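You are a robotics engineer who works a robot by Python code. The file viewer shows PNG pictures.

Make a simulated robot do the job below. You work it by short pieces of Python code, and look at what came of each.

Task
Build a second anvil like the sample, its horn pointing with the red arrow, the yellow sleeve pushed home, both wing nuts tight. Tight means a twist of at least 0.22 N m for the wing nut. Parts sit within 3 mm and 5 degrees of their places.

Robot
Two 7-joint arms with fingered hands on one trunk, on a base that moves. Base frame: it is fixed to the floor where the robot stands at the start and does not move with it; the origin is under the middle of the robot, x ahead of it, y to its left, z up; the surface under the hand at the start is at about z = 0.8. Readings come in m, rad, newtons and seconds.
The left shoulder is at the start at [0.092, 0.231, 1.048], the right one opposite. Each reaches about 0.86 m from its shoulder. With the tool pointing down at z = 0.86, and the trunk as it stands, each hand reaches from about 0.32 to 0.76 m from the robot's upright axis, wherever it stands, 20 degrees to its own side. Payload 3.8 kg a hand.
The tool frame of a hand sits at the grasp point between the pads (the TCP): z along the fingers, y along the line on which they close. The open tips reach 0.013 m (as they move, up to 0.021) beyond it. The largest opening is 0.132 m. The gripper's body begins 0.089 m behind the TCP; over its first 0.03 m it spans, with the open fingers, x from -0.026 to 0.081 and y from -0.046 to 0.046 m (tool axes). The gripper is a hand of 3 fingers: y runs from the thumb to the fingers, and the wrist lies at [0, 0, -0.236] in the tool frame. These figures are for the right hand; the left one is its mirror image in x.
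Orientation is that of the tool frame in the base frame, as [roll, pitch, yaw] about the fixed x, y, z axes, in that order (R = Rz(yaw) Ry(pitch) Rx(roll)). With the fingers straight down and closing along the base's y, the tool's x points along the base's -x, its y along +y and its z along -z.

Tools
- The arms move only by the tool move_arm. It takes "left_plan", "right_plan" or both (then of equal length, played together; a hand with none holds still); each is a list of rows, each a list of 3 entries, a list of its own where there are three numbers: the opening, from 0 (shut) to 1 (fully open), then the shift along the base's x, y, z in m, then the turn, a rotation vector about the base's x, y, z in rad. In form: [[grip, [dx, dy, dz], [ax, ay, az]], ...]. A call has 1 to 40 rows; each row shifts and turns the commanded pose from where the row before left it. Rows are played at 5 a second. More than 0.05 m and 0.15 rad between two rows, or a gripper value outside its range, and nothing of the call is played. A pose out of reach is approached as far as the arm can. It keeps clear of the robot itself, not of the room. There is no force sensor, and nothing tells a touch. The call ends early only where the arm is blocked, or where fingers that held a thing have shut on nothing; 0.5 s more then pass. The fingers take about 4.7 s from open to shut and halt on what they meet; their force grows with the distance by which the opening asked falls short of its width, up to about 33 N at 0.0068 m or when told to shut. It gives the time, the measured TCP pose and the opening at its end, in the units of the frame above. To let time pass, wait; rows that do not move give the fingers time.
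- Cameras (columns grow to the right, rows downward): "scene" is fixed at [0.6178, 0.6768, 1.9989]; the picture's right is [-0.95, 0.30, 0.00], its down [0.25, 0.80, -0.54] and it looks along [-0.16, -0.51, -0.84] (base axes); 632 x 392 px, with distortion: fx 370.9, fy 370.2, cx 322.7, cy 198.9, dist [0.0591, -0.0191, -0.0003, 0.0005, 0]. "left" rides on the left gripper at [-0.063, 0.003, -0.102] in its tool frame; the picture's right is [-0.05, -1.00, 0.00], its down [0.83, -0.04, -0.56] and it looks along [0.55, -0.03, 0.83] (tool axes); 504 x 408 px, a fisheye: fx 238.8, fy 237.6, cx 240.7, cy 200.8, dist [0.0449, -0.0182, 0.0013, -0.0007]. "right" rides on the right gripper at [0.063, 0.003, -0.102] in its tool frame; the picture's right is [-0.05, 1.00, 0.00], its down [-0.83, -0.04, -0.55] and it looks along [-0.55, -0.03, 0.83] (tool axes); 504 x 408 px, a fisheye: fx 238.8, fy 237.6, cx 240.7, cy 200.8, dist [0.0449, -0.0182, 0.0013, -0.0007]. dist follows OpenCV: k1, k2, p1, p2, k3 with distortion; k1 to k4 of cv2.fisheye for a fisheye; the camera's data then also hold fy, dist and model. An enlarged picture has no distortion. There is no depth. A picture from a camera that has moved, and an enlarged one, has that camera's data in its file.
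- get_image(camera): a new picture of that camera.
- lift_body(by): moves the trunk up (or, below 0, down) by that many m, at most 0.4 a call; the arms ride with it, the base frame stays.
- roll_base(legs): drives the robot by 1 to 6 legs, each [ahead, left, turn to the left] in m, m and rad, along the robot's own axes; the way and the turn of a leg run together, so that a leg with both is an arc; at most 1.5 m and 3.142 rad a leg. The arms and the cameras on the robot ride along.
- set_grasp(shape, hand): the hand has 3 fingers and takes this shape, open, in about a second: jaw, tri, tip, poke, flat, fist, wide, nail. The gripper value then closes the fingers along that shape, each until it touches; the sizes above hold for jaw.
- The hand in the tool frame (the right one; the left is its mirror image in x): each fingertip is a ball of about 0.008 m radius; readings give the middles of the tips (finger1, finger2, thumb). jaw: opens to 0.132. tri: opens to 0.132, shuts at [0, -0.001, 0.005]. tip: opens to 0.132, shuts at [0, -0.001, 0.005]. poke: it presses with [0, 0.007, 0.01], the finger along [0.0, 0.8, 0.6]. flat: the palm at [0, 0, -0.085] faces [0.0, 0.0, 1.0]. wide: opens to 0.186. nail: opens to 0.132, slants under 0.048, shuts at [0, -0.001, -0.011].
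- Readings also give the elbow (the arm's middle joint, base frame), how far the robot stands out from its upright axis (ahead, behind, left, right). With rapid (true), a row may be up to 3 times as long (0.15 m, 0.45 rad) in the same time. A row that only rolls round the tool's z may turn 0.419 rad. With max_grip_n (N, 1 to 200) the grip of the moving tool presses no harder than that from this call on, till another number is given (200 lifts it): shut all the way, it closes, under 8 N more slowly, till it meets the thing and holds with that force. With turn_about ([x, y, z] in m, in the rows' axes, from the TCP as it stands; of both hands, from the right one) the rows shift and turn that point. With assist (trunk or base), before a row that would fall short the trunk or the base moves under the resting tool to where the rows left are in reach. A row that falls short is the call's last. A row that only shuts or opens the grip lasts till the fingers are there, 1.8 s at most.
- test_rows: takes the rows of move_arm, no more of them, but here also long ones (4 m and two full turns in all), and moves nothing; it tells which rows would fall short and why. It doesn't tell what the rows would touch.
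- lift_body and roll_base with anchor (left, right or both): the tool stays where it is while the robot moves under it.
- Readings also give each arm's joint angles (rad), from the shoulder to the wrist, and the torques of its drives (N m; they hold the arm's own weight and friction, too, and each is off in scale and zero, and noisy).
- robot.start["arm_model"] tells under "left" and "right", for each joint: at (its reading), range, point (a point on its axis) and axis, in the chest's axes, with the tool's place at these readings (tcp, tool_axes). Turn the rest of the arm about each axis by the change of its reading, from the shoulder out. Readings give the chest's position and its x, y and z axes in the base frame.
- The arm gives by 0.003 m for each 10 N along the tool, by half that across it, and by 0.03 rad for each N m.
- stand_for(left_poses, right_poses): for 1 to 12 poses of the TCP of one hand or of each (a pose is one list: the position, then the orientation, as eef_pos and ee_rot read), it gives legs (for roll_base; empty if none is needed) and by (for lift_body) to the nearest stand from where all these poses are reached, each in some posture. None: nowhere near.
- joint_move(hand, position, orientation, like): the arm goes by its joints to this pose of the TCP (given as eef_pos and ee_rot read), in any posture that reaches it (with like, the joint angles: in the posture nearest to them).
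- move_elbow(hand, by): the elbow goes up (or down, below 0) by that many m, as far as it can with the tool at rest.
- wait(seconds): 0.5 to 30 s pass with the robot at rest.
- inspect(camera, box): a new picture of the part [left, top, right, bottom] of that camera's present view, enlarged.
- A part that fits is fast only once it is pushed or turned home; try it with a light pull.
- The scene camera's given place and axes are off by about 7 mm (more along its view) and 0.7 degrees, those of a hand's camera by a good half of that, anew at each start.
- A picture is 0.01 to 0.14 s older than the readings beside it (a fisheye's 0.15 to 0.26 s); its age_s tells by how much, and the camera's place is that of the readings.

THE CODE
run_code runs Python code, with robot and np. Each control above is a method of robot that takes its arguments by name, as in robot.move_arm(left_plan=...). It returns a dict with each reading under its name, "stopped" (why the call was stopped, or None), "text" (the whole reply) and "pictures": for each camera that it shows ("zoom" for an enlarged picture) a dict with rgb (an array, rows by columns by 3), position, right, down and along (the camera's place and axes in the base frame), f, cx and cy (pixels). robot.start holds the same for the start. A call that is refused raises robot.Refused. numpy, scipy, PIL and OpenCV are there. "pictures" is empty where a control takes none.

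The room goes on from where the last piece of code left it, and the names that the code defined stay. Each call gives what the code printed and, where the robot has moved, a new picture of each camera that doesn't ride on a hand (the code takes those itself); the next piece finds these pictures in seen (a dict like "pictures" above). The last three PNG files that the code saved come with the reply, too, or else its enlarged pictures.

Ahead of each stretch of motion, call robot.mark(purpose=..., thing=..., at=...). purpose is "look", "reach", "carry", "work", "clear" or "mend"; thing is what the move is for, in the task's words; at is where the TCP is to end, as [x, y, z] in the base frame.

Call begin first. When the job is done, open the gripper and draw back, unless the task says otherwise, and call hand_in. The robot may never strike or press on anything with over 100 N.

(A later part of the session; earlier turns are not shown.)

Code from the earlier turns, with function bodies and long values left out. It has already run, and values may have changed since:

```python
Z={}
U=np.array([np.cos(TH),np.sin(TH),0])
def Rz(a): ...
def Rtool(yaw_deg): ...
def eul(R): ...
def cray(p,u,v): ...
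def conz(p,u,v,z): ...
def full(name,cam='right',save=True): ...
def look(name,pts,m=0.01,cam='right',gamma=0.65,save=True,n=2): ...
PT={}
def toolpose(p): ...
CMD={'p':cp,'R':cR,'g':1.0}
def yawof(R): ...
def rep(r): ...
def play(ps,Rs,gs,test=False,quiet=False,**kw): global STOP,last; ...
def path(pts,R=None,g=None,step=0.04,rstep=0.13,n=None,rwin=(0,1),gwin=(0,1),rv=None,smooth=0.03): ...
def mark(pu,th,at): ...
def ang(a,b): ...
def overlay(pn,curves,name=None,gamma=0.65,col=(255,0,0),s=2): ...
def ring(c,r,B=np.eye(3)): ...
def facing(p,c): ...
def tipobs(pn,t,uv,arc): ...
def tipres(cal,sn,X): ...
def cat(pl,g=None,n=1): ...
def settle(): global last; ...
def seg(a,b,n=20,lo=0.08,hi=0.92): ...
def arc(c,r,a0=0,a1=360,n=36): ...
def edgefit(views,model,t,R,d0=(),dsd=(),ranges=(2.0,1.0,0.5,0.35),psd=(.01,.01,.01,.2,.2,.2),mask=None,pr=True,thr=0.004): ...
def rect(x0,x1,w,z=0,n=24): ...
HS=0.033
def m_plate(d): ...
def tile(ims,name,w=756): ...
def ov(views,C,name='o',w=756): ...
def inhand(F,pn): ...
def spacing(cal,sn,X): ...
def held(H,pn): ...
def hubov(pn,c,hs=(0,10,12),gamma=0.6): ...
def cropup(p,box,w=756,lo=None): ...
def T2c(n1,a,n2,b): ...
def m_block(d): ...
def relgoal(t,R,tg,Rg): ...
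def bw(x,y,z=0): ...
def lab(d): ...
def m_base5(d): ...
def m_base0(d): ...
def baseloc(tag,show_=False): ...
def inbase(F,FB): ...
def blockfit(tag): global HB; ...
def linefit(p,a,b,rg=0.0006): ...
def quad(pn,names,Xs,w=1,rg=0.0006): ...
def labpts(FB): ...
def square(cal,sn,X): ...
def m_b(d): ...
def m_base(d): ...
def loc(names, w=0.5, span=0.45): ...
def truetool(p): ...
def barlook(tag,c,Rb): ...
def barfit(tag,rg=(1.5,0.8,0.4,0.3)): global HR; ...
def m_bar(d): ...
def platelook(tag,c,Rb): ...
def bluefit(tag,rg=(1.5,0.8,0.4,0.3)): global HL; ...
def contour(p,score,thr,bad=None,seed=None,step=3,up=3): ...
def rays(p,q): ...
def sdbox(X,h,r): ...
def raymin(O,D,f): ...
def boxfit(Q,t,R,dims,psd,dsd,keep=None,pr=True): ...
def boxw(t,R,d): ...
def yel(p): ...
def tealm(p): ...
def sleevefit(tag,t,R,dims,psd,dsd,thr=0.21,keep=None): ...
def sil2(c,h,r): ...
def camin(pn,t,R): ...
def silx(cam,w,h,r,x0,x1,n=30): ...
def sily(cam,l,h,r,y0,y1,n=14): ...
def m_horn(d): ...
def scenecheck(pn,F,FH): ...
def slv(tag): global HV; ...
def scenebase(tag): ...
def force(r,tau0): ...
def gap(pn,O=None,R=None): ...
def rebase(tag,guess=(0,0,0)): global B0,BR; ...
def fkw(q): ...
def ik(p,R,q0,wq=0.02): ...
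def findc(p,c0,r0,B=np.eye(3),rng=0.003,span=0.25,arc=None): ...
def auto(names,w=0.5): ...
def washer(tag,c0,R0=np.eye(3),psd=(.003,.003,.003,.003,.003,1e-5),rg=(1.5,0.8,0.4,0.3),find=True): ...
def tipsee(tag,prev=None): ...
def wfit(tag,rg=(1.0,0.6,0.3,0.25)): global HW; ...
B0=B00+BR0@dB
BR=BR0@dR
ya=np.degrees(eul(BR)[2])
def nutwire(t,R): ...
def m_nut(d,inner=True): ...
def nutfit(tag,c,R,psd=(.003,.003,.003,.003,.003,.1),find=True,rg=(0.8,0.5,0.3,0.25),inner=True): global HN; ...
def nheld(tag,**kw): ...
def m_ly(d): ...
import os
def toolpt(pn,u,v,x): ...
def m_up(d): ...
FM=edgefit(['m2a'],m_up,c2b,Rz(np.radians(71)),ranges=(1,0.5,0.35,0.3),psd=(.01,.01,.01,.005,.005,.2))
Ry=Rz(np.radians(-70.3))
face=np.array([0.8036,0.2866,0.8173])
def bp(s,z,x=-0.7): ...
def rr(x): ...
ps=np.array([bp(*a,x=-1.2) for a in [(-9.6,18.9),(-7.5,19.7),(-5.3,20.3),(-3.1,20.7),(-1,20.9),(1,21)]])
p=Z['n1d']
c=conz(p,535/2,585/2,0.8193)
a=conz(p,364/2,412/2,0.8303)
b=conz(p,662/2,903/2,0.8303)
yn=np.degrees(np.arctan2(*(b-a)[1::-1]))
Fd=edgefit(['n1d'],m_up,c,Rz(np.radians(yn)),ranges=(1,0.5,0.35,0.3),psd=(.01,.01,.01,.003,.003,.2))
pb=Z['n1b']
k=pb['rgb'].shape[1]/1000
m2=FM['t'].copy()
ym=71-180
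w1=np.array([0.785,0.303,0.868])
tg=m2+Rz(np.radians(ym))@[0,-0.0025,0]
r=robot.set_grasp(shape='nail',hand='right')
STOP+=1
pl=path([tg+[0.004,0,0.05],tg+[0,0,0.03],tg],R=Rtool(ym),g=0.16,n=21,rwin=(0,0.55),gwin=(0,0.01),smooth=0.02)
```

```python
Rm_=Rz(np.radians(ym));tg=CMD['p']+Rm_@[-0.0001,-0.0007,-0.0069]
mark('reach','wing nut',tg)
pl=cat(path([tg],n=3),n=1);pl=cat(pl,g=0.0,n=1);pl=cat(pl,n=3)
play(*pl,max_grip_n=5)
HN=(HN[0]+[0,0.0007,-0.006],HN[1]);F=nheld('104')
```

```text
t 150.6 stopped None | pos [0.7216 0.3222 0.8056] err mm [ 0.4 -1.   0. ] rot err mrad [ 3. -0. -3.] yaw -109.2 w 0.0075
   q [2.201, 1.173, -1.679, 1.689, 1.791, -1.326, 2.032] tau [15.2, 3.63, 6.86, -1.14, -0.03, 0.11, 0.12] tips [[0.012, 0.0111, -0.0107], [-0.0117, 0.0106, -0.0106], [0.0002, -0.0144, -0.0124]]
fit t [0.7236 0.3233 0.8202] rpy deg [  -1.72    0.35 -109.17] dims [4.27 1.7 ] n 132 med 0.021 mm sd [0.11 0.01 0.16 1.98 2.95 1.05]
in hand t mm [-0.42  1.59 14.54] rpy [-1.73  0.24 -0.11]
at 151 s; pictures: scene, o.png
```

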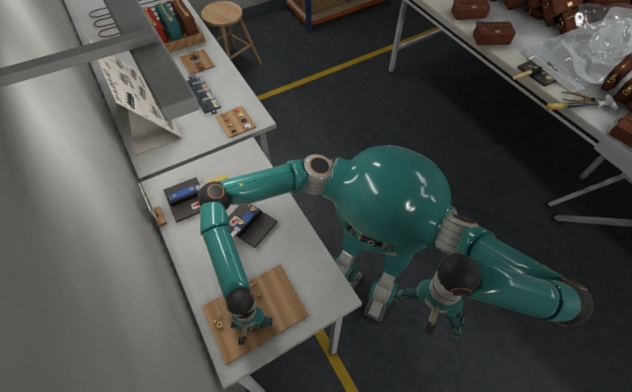

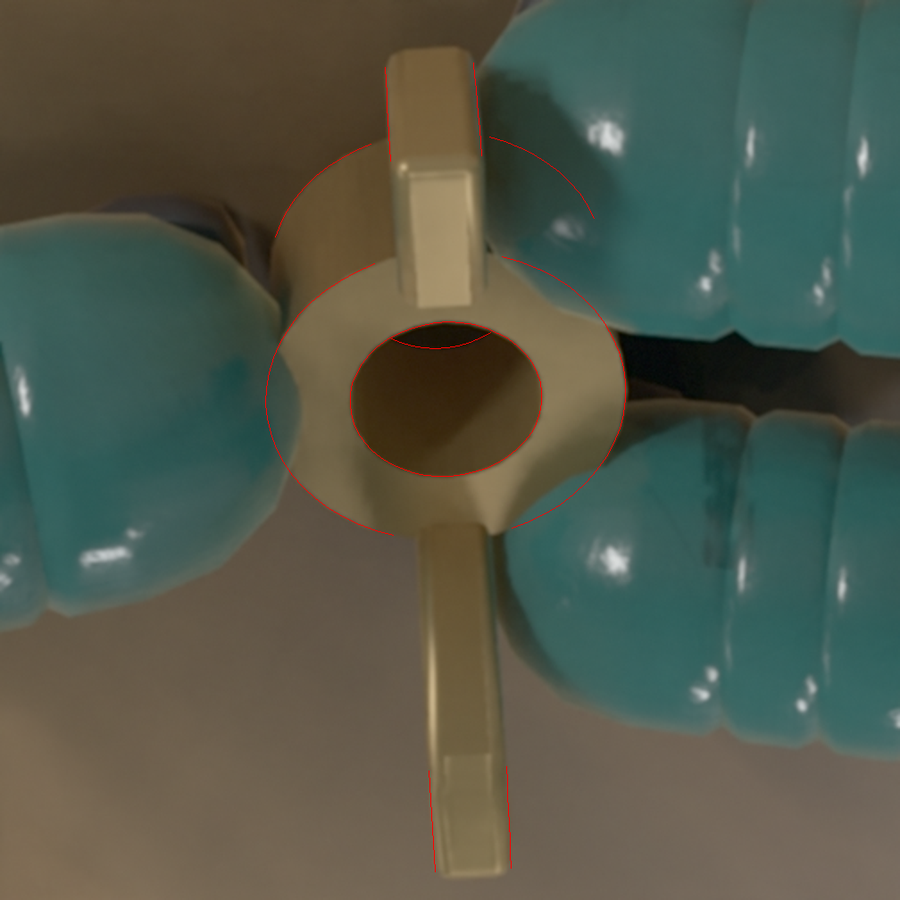

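```python
far=bw(HS,0,0.048)
mark('carry','wing nut',far+[0,0,-0.004])
play(*cat(path([CMD['p']+[0,0,0.006]],n=3),n=1))
F=nheld('105')
```

```text
t 151.6 stopped None | pos [0.7205 0.323  0.8114] err mm [-0.7 -0.2 -0.2] rot err mrad [ 5. -1. -3.] yaw -109.2 w 0.0065
   q [2.208, 1.176, -1.672, 1.689, 1.796, -1.337, 2.03] tau [15.14, 4.29, 7.69, -0.87, -0.07, 0.04, 0.07] tips [[0.0121, 0.0089, -0.0116], [-0.0116, 0.0101, -0.0112], [0.0002, -0.0144, -0.0124]]
fit t [0.7235 0.3242 0.8273] rpy deg [  -2.02    0.52 -108.99] dims [4.28 1.69] n 130 med 0.020 mm sd [0.12 0.01 0.16 1.95 2.99 1.06]
in hand t mm [-0.36  1.66 14.31] rpy [-1.99  0.33  0.09]
at 152 s; pictures: scene, o.png
```

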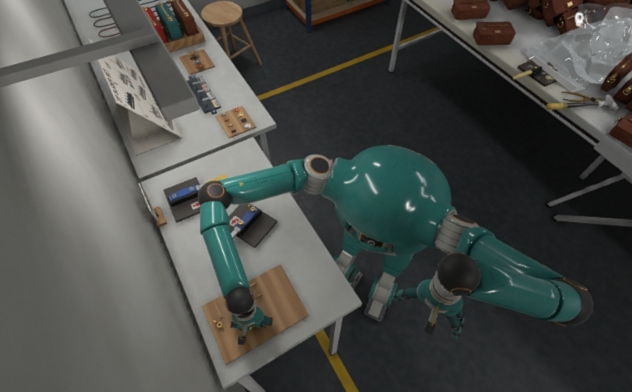

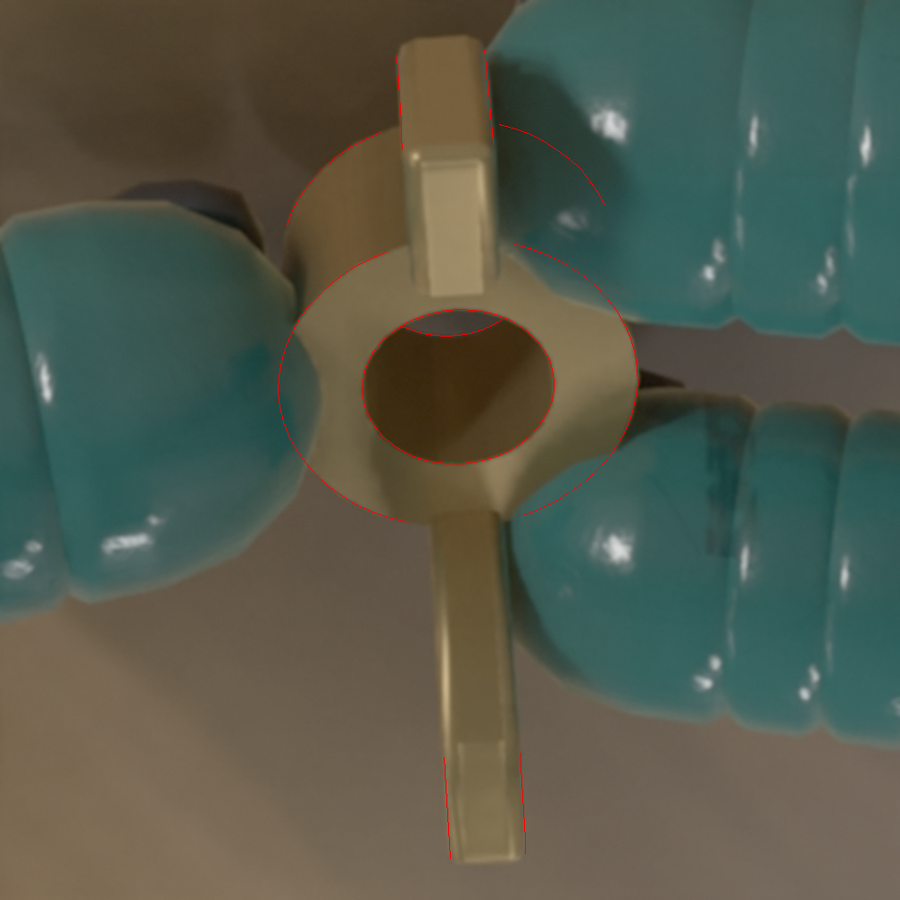

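```python
play(*path([CMD['p']+[0,0,0.007]],n=4))
F=nheld('106')
rebase('106')
pl=path([CMD['p']+[0,0,0.06],[0.76,0.16,0.91],[0.84,-0.08,0.91],bw(HS,0,0.085),bw(HS,-0.0015,0.056)],R=Rtool(ya),rv=np.array([0,0,np.radians(ya-ym)]),step=0.04,rwin=(0.05,0.85))
play(*pl,test=True)
```

```text
t 152.8 stopped None | pos [0.7218 0.3228 0.8177] err mm [ 0.6 -0.4 -0.9] rot err mrad [ 3. -0. -3.] yaw -109.2 w 0.0065
   q [2.218, 1.183, -1.665, 1.691, 1.805, -1.353, 2.028] tau [15.31, 4.87, 7.33, -1.26, -0.03, 0.11, 0.05] tips [[0.0121, 0.0089, -0.0116], [-0.0116, 0.0101, -0.0112], [0.0002, -0.0144, -0.0124]]
fit t [0.7223 0.3226 0.833 ] rpy deg [  -1.97    0.39 -108.46] dims [4.29 1.59] n 130 med 0.025 mm sd [0.12 0.01 0.16 2.01 2.98 1.18]
in hand t mm [-0.26  1.6  14.13] rpy [-1.97  0.24  0.59]
base now [ 4.12 -0.03  0.  ] 0.13326862325762318
23 rows every row is in reach
right fingertips at the last pose, as now bent (base frame): [[0.89, -0.199, 0.881], [0.913, -0.194, 0.881], [0.906, -0.22, 0.882]]
at 153 s; pictures: scene, o.png
```

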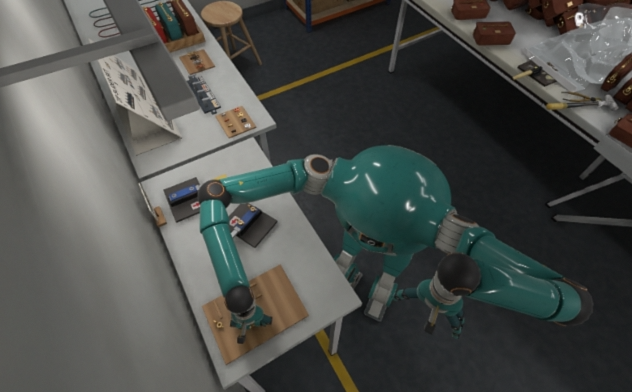

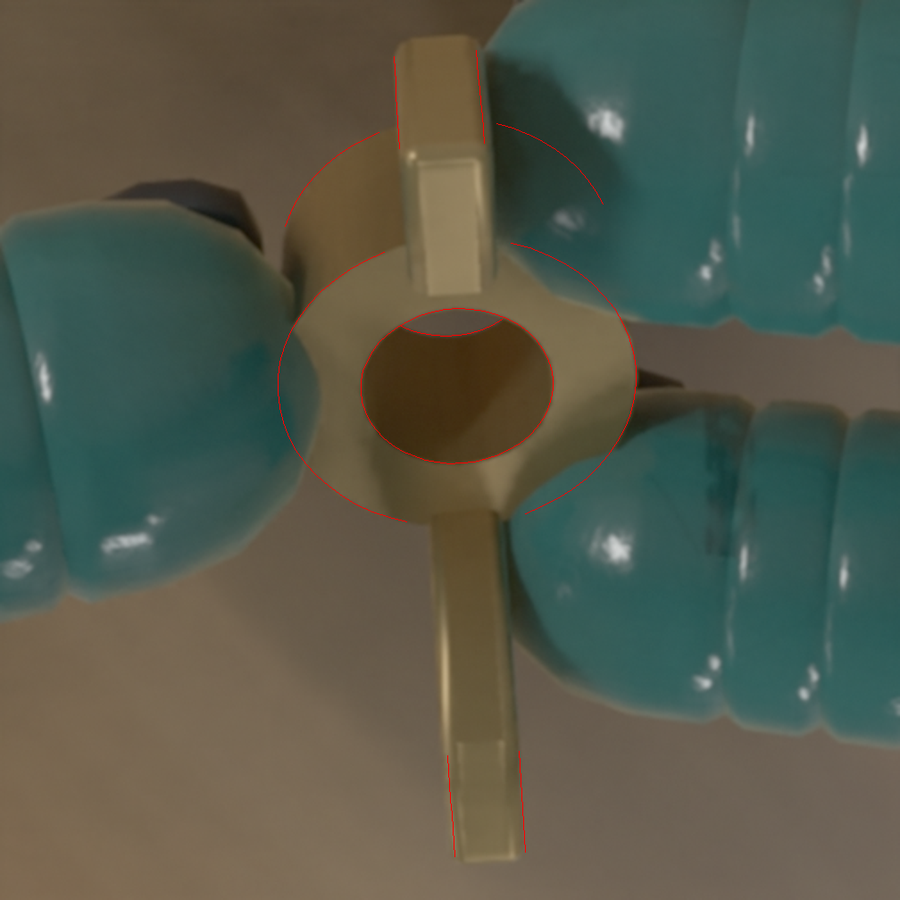

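```python
ya=np.degrees(eul(BR)[2])
tg=bw(HS+0.0003,-0.0013,0.052)
mark('carry','wing nut',bw(HS,-0.0013,0.0435))
pl=path([CMD['p']+[0,0,0.045],[0.765,0.18,0.905],[0.85,-0.07,0.908],tg+[0,0,0.036],tg],R=Rtool(ya),rv=np.array([0,0,np.radians(ya-ym)]),step=0.038,rwin=(0.05,0.85))
play(*cat(pl,n=2))
F=nheld('107');FB=baseloc('b107');inbase(F,FB);full('r107')
```

```text
t 157.9 stopped None | pos [ 0.903  -0.2069  0.8674] err mm [-0.6 -0.8  0.4] rot err mrad [-4.  3. -5.] yaw 11.4 w 0.0064
   q [2.211, 2.21, -1.817, 1.321, 1.796, -1.552, -1.466] tau [1.36, 0.67, 7.08, -0.6, -0.11, 0.04, 0.11] tips [[0.0121, 0.0089, -0.0116], [-0.0116, 0.0101, -0.0112], [0.0002, -0.0144, -0.0124]]
fit t [ 0.9035 -0.2043  0.881 ] rpy deg [-1.83  0.21 11.82] dims [4.28 1.72] n 123 med 0.032 mm sd [0.12 0.01 0.17 2.   3.1  1.04]
in hand t mm [-0.26  1.58 14.14] rpy [-1.8   0.14  0.2 ]
fit t [ 0.8712 -0.2102  0.8149] rpy deg [-0.03 -0.04 11.69] dims [] n 104 med 0.020 mm sd [0.03 0.03 0.03 0.72 1.03 0.54]
in base mm [32.8  -0.75 66.04] rpy [-1.8   0.25  0.12]
at 158 s; pictures: scene, o.png, r107.png
```

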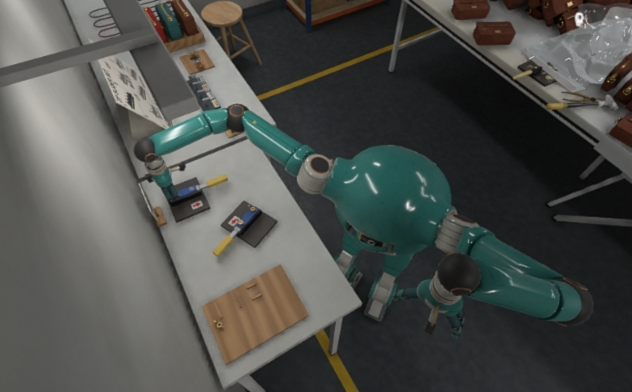

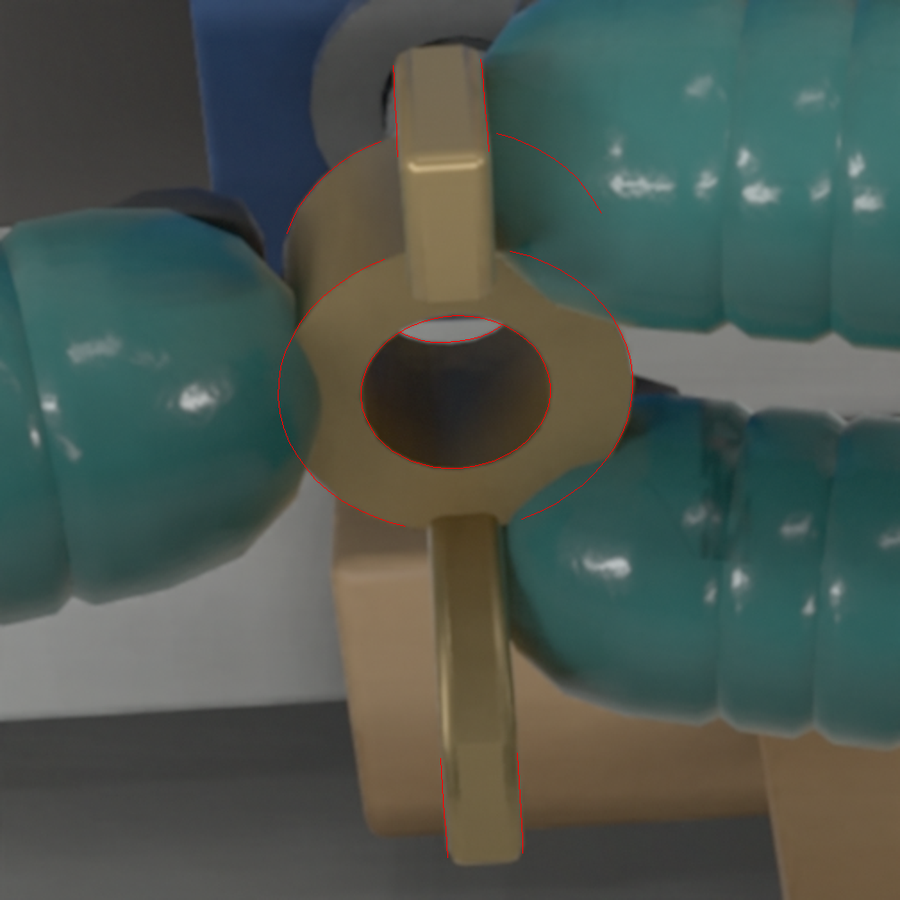

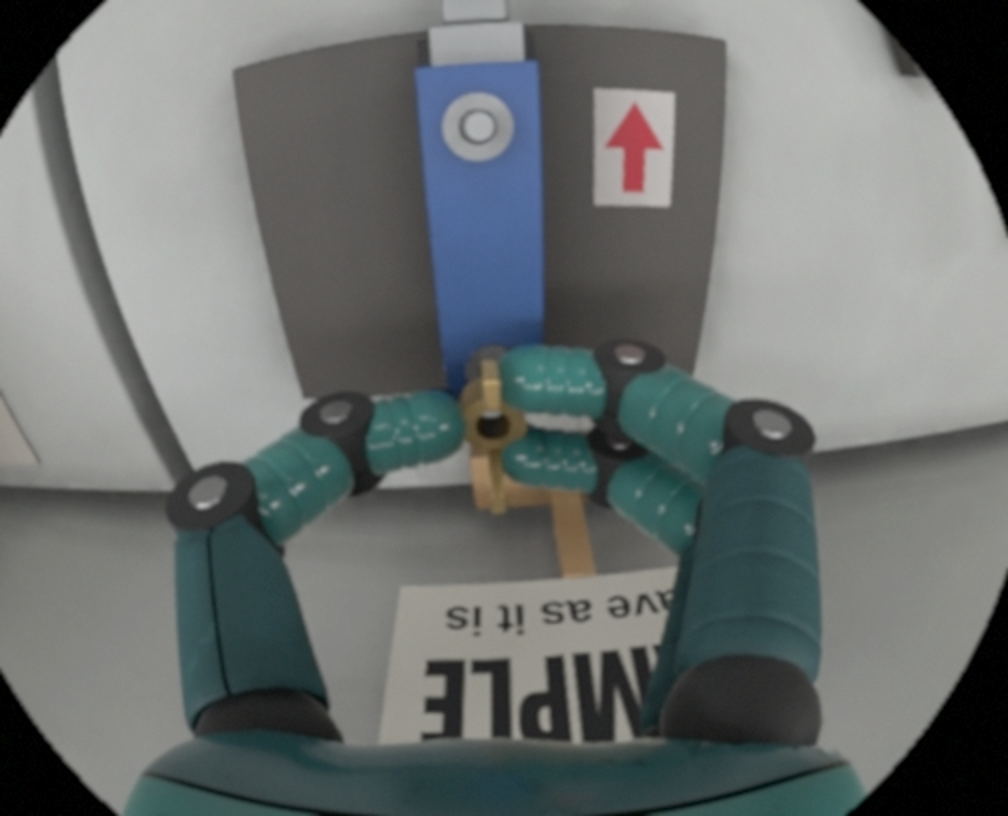

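```python
def studw(FB,s=1): return [c@FB['R'].T+FB['t'] for c in [arc([s*HS,0,0.0406],0.004),arc([s*HS,0,0.048],0.003),arc([s*HS,0,0.0406],0.008)]]
look('ns107',[bw(-HS,0,0.044)],0.012,save=False)
ims=[overlay('nu107',studw(FB),'_o'),overlay('ns107',studw(FB,-1),'_o')];os.remove('_o.png');tile(ims,'chk',800)
tg=CMD['p']+BR@[0.0002,0.00105,-0.0097]
play(*cat(path([tg+[0,0,0.005],tg],n=5,smooth=0.002),n=1))
F=nheld('108');FB=baseloc('b108');inbase(F,FB)
```

```text
t 159.4 stopped None | pos [ 0.9047 -0.2053  0.858 ] err mm [ 1.1 -0.2  0.7] rot err mrad [-4.  1. -5.] yaw 11.4 w 0.0065
   q [2.204, 2.206, -1.841, 1.33, 1.805, -1.52, -1.463] tau [1.87, -1.04, 6.73, -0.85, 0.6, 0.39, 0.02] tips [[0.0121, 0.0089, -0.0116], [-0.0116, 0.0101, -0.0112], [0.0001, -0.0142, -0.0109]]
fit t [ 0.9029 -0.2041  0.8725] rpy deg [ 0.18  1.24 11.79] dims [4.28 1.67] n 126 med 0.034 mm sd [0.13 0.01 0.18 2.11 3.79 1.19]
in hand t mm [-0.71  0.82 14.79] rpy [0.32 1.25 0.28]
fit t [ 0.8712 -0.2106  0.8149] rpy deg [-0.05 -0.05 11.63] dims [] n 105 med 0.024 mm sd [0.03 0.03 0.03 0.68 0.99 0.55]
in base mm [32.46 -0.11 57.57] rpy [0.23 1.29 0.17]
at 159 s; pictures: scene, chk.png, o.png
```

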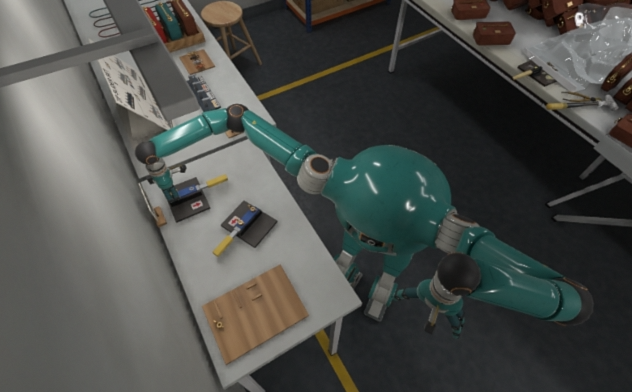

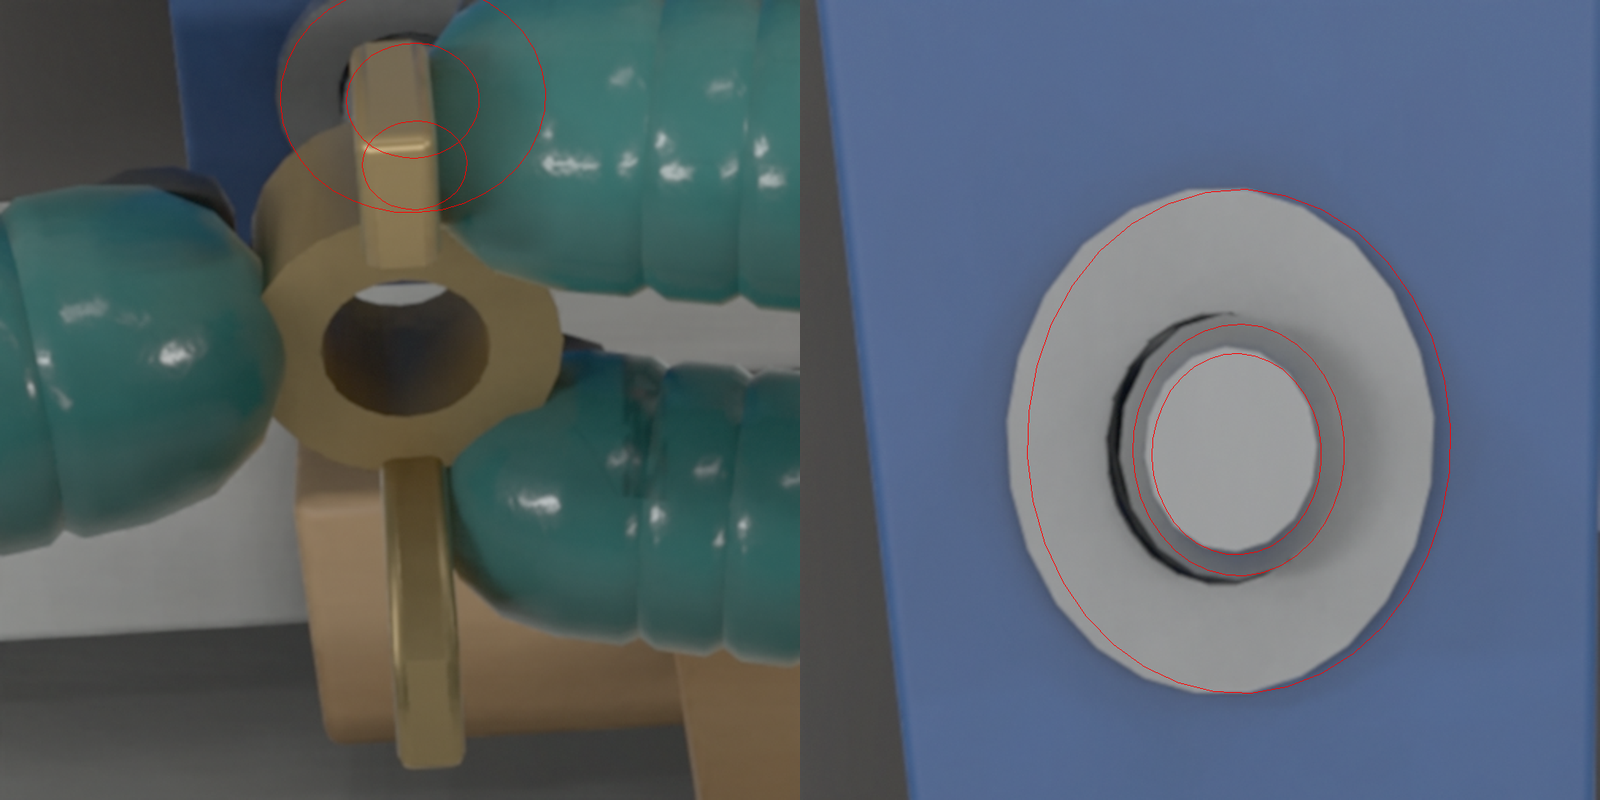

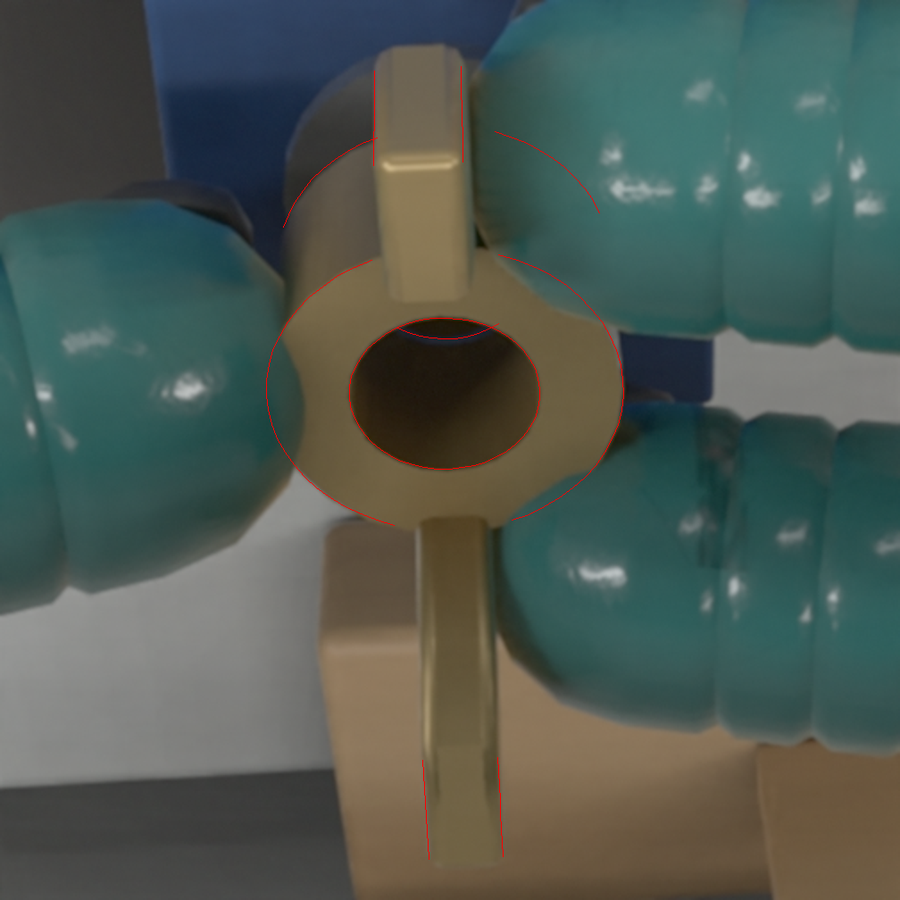

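```python
def twist(deg,ax,dz=0.0,n=None,g=None,maxd=23.0,ease=True):
    # turn about the vertical through ax; negative = clockwise
    for N in ([n] if n else range(1,41)):
        i=np.arange(N);w=np.minimum(1,np.minimum((i+1)/1.6,(N-i)/1.6)) if ease else np.ones(N);f=np.cumsum(w)/w.sum()
        if np.diff(np.r_[0,f]).max()*abs(deg)<=maxd:break
    Ds=[Rz(np.radians(deg*x)) for x in f]
    return np.array([ax+D@(CMD['p']-ax)+[0,0,dz*x] for D,x in zip(Ds,f)]),[D@CMD['R'] for D in Ds],np.full(N,CMD['g'] if g is None else g)
AX=CMD['p']+BR@[-0.0004,0.001,0]
mark('work','wing nut',AX)
play(*cat(twist(-120,AX,-0.0005,n=9),n=2))
F=nheld('109');full('r109')
look('s109',[bw(HS,0,0.05)],0.09,cam='scene')
```

```text
t 161.7 stopped None | pos [ 0.9013 -0.2055  0.8568] err mm [-0.7 -1.3  0. ] rot err mrad [-1. -1. -3.] yaw -108.4 w 0.007
   q [2.142, 2.208, -1.803, 1.342, 1.831, -1.499, 0.635] tau [0.7, 1.01, 6.94, -0.53, 0.12, 0.27, 0.1] tips [[0.0115, 0.0098, -0.0122], [-0.0116, 0.0101, -0.0112], [0.0002, -0.0143, -0.0118]]
fit t [ 0.9044 -0.2044  0.8711] rpy deg [  -0.     -0.23 -109.  ] dims [4.25 0.68] n 113 med 0.027 mm sd [0.13 0.01 0.17 2.44 3.24 1.49]
in hand t mm [-0.17  1.11 15.04] rpy [-0.01 -0.1  -0.42]
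at 162 s; pictures: scene, o.png, r109.png, s109.png
```

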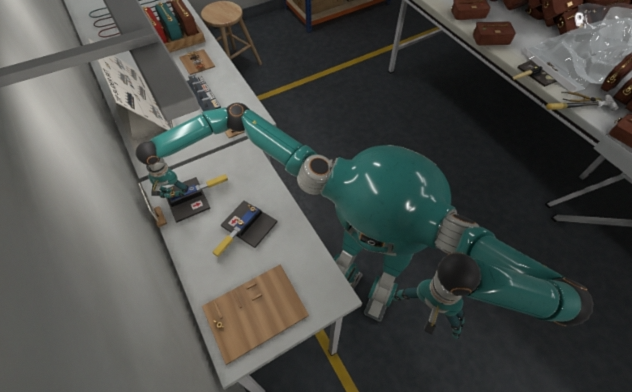

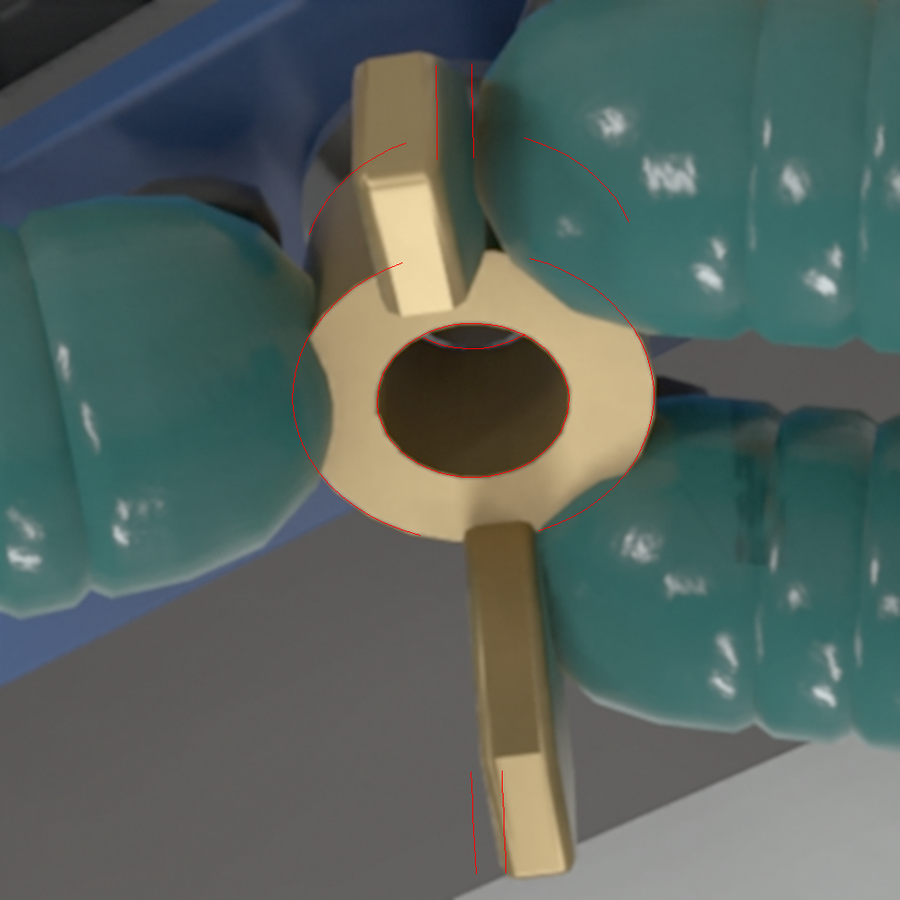

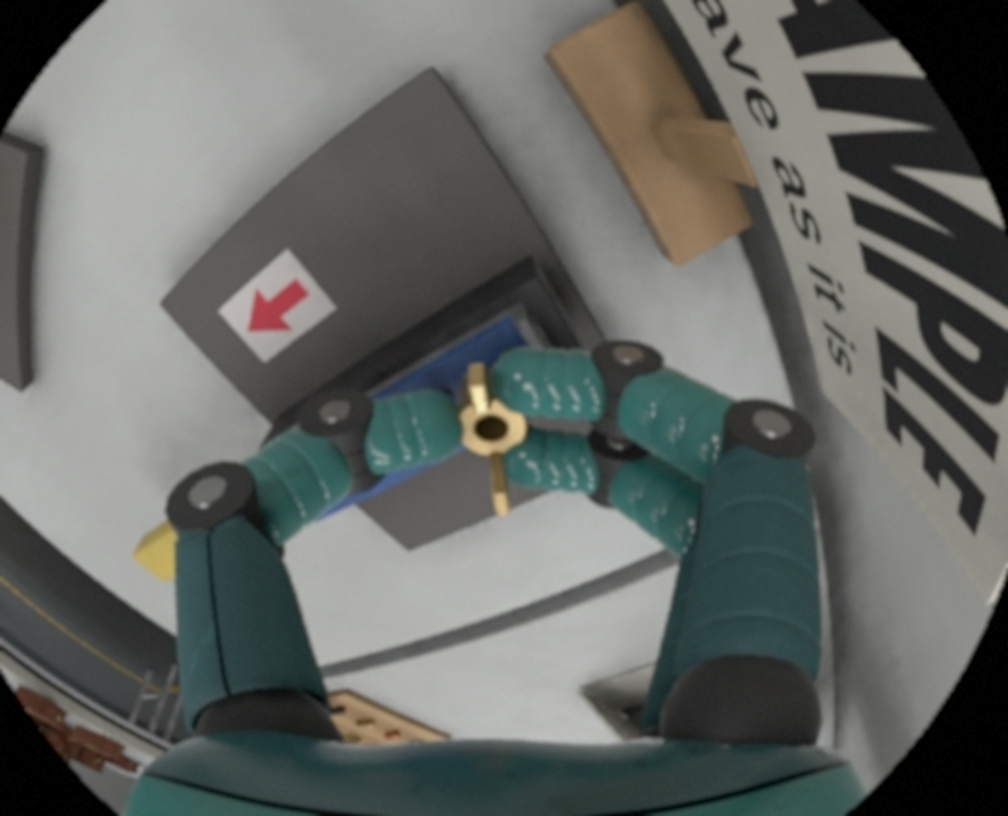

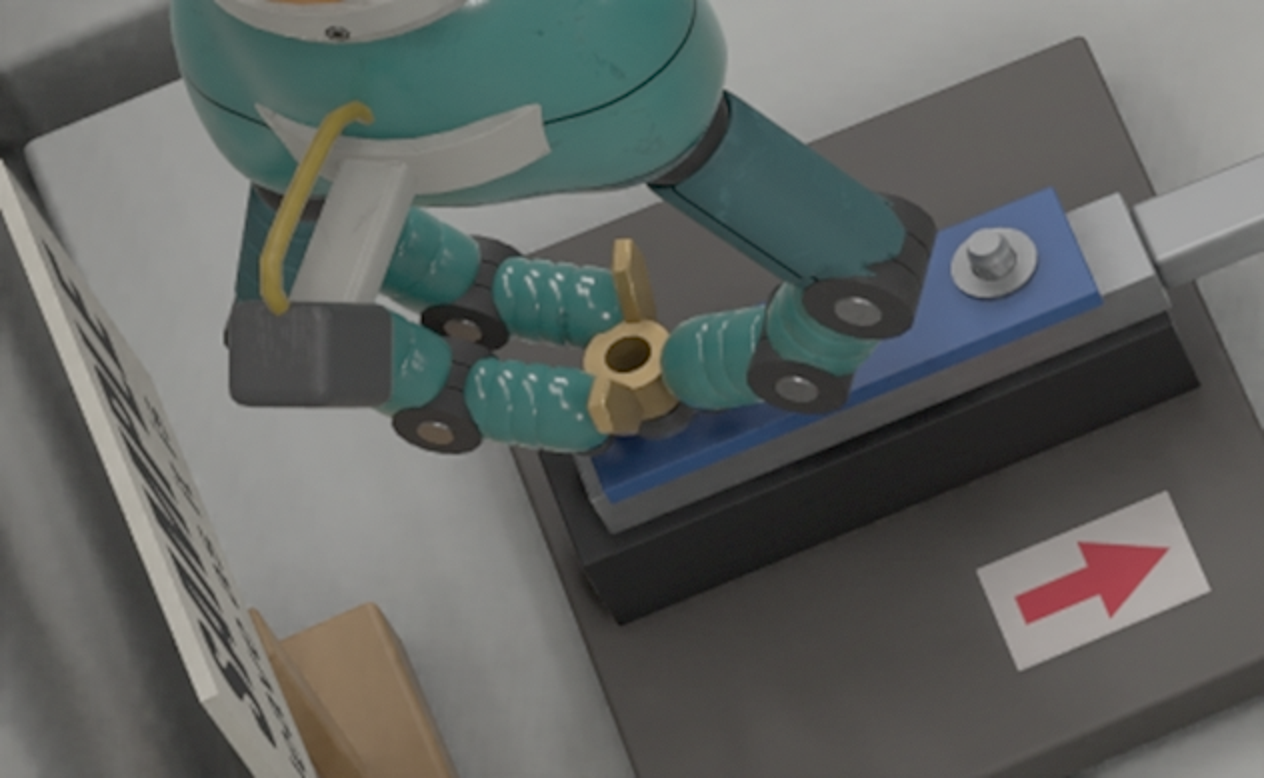

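```python
def tri2(obs):
    A=np.zeros((3,3));b=np.zeros(3)
    for pn,u_,v_ in obs:
        o,d=cray(Z[pn],u_,v_);d=d/np.linalg.norm(d);M=np.eye(3)-np.outer(d,d);A+=M;b+=M@o
    return np.linalg.solve(A,b)
X=tri2([('r107',403/2,587/2),('r109',815/2,375/2)]);print('sign corner',BR.T@(X-B0),X@U)
for uv in [(219,695),(8,162)]:
    o,d=cray(Z['s109'],uv[0]/2,uv[1]/2);Y=o+d*((X@U-o@U)/(d@U));print('top',BR.T@(Y-B0),Y[2])
def m_top(d): return [arc([0,0,0],0.008,25,155,24),arc([0,0,0],0.008,205,335,24),arc([0,0,0],0.00427,n=48)]
def m_w(d): return [seg([s*0.0125,y,0.00995],[s*0.0183,y,0.01095],8) for s in(-1,1) for y in(-.0016,.0016)]
def nutz(tag,s,z0,yaw,sh=False):
    pn='sn'+tag;look(pn,[bw(s*HS,0,0.055)],0.024,cam='scene',save=False,n=4)
    G=edgefit([pn],lambda d:[arc([0,0,0],0.00427,n=48)],bw(s*HS,0,z0),Rz(np.radians(-72)),psd=(1e-6,.003,.005,1e-6,1e-6,1e-6),ranges=(2,1.2,0.8),pr=False)
    t=BR.T@(G['t']-B0);print('nut top (scene)',np.round(t*1e3,2))
    if sh: ov([pn],nutwire(G['t'],Rz(np.radians(yaw))),pn,w=1000)
    return G
G=nutz('109',1,0.0574,-100,True)
```

```text
sign corner [ 0.1031 -0.0307  0.0558] 0.9024839877729194
top [0.0992 0.1324 0.1772] 0.992197017583337
top [0.1021 0.0123 0.1796] 0.994543008535985
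nut top (scene) [32.98 -0.   56.28]
at 162 s; pictures: sn109.png
```

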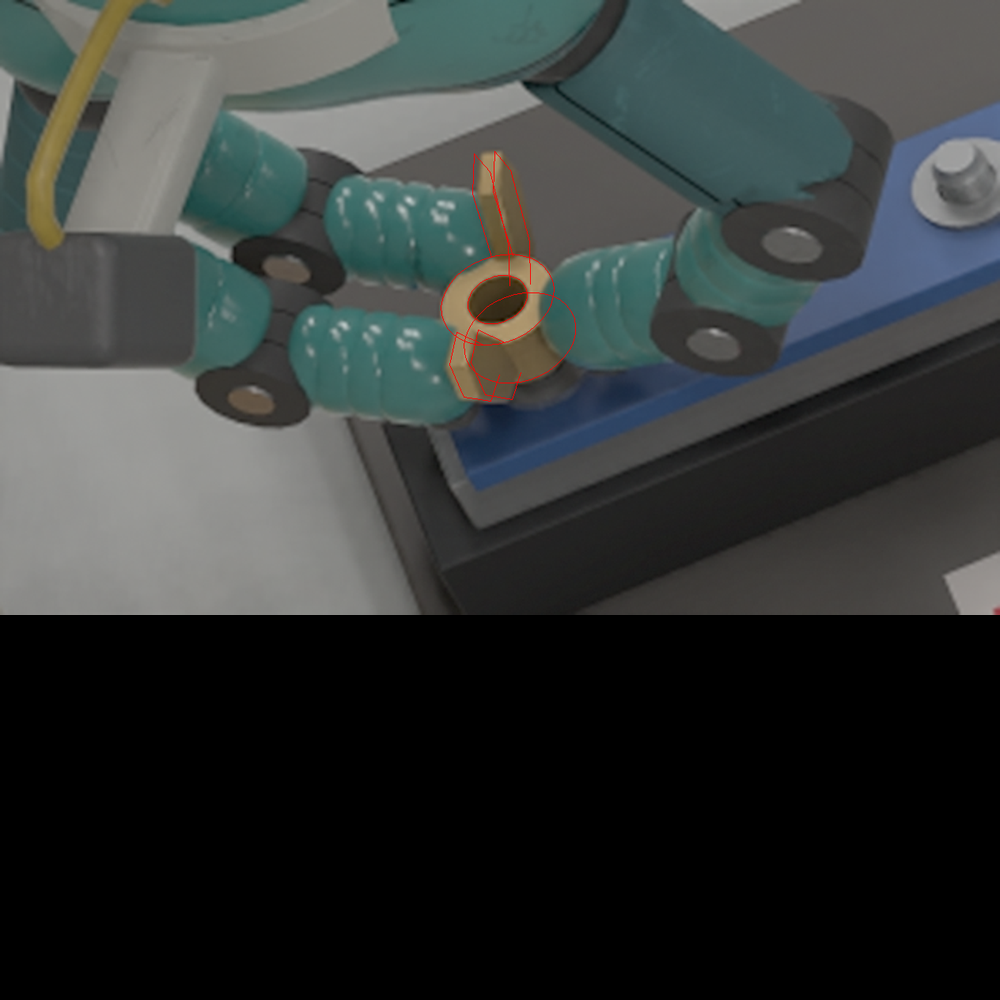

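```python
play(*cat(twist(-124,AX,-0.0003),n=2))
F=nheld('110')
G=nutz('110',1,0.056,-224,True)
```

```text
t 163.6 stopped None | pos [ 0.9027 -0.2048  0.8556] err mm [-0.9 -1.6 -0.9] rot err mrad [ 0. -0. -2.] yaw 127.6 w 0.0069
   q [1.988, 2.196, -1.717, 1.337, 1.897, -1.454, 2.782] tau [0.77, 2.88, 5.53, -0.45, 0.52, -0.78, 0.08] tips [[0.0115, 0.0098, -0.0122], [-0.0121, 0.0113, -0.0108], [-0.0009, -0.0132, -0.0121]]
fit t [ 0.9034 -0.2061  0.8723] rpy deg [  0.62  -0.3  124.96] dims [4.25 1.37] n 104 med 0.032 mm sd [0.14 0.01 0.19 2.71 3.83 2.18]
in hand t mm [-0.48  1.25 15.1 ] rpy [ 0.71 -0.26 -2.45]
nut top (scene) [33.01  0.   55.82]
at 164 s; pictures: scene, o.png, sn110.png
```

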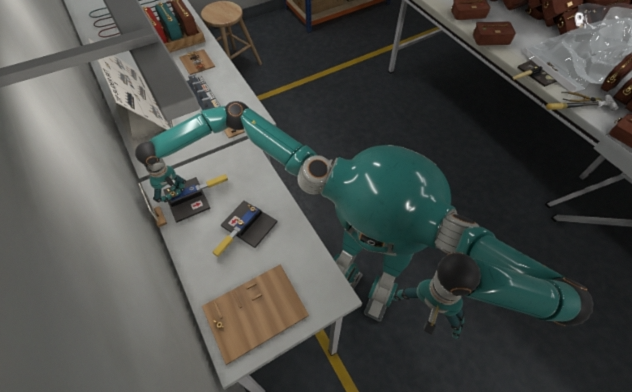

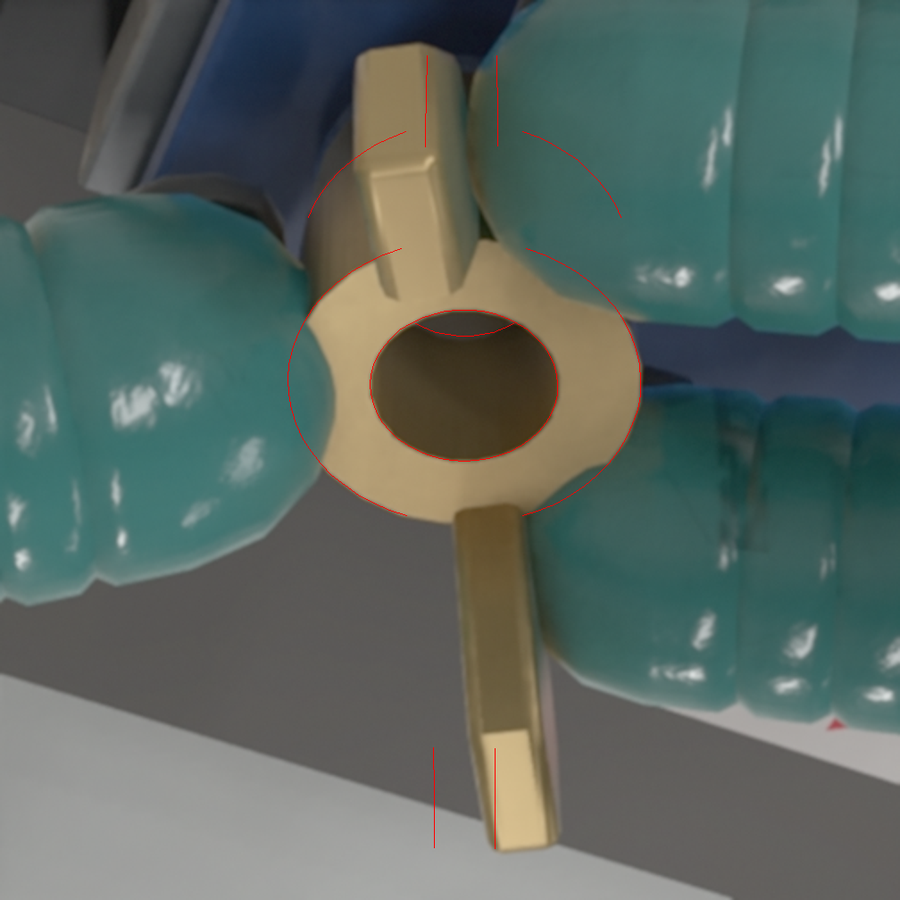

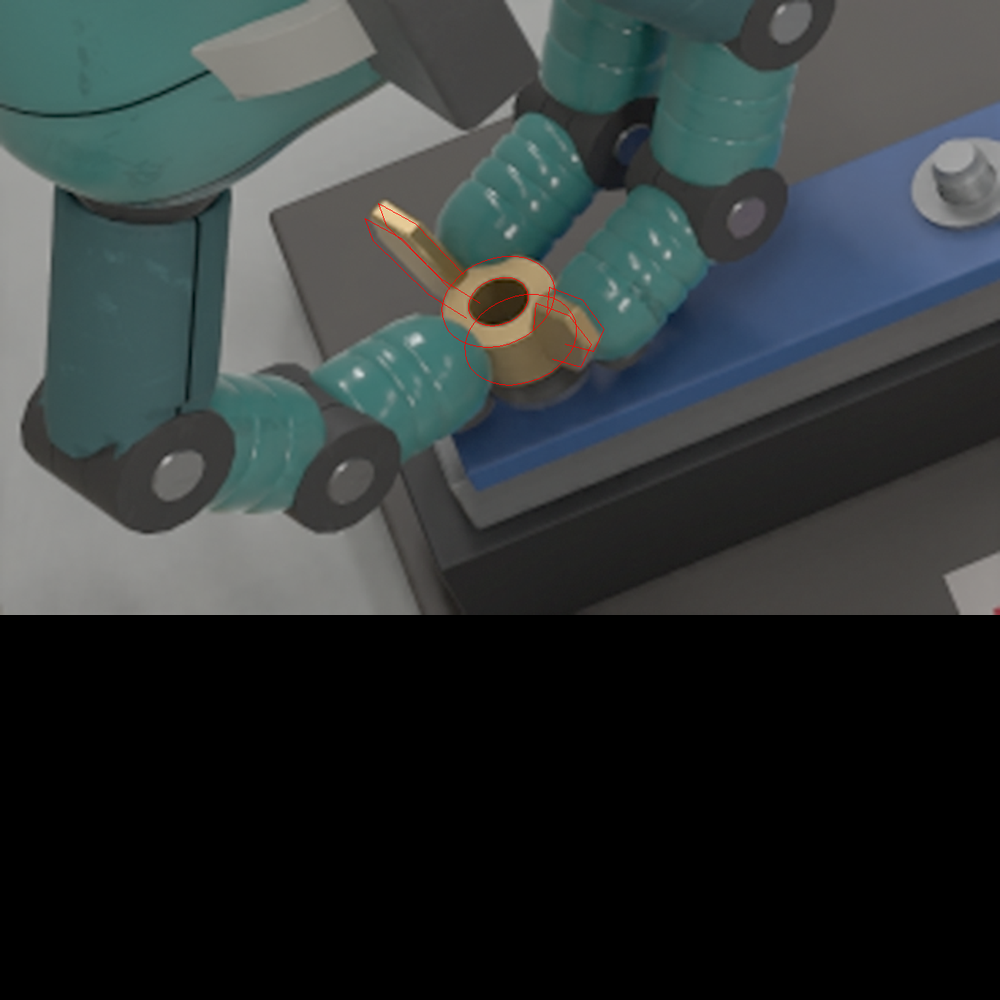

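```python
look('snn',[bw(-HS,0,0.045)],0.024,cam='scene',save=False,n=6)
Cs=[]
for rad,z in[(0.003,0.048),(0.008,0.0406)]:
    G=edgefit(['snn'],lambda d:[arc([0,0,0],d[0],n=48) if rad<0.005 else arc([0,0,0],d[0],45,315,48)],bw(-HS,0,z),Rz(np.radians(-72)),[rad],[2e-4],psd=(1e-6,.003,.005,1e-6,1e-6,1e-6),ranges=(1.2,0.8,0.5),pr=False)
    print(np.round(BR.T@(G['t']-B0)*1e3,2),G['d']);Cs+=G['C']
ov(['snn'],Cs,'snn',w=1264)
# hand camera view of the same washer/stud
FB7=edgefit(['b107l','b107a','b107c'],m_base,B0,BR,ranges=(3,1.5,0.7,0.4),psd=(.001,.001,.001,.002,.002,.002),pr=False)
for rad,z in[(0.003,0.048),(0.008,0.0406)]:
    G=edgefit(['ns107'],lambda d:[arc([0,0,0],d[0],n=48)],FB7['t']+FB7['R']@[-HS,0,z],FB7['R'],[rad],[2e-4],psd=(.003,.003,1e-6,1e-6,1e-6,1e-6),ranges=(0.7,0.4,0.3),pr=False)
    print(np.round(FB7['R'].T@(G['t']-FB7['t'])*1e3,2),G['d'])
```

```text
[-33.02  -0.    47.77] [0.003]
[-32.98   0.    40.94] [0.008]
[-33.16  -0.21  48.  ] [0.003]
[-33.07  -0.72  40.6 ] [0.008]
at 164 s; pictures: snn.png
```

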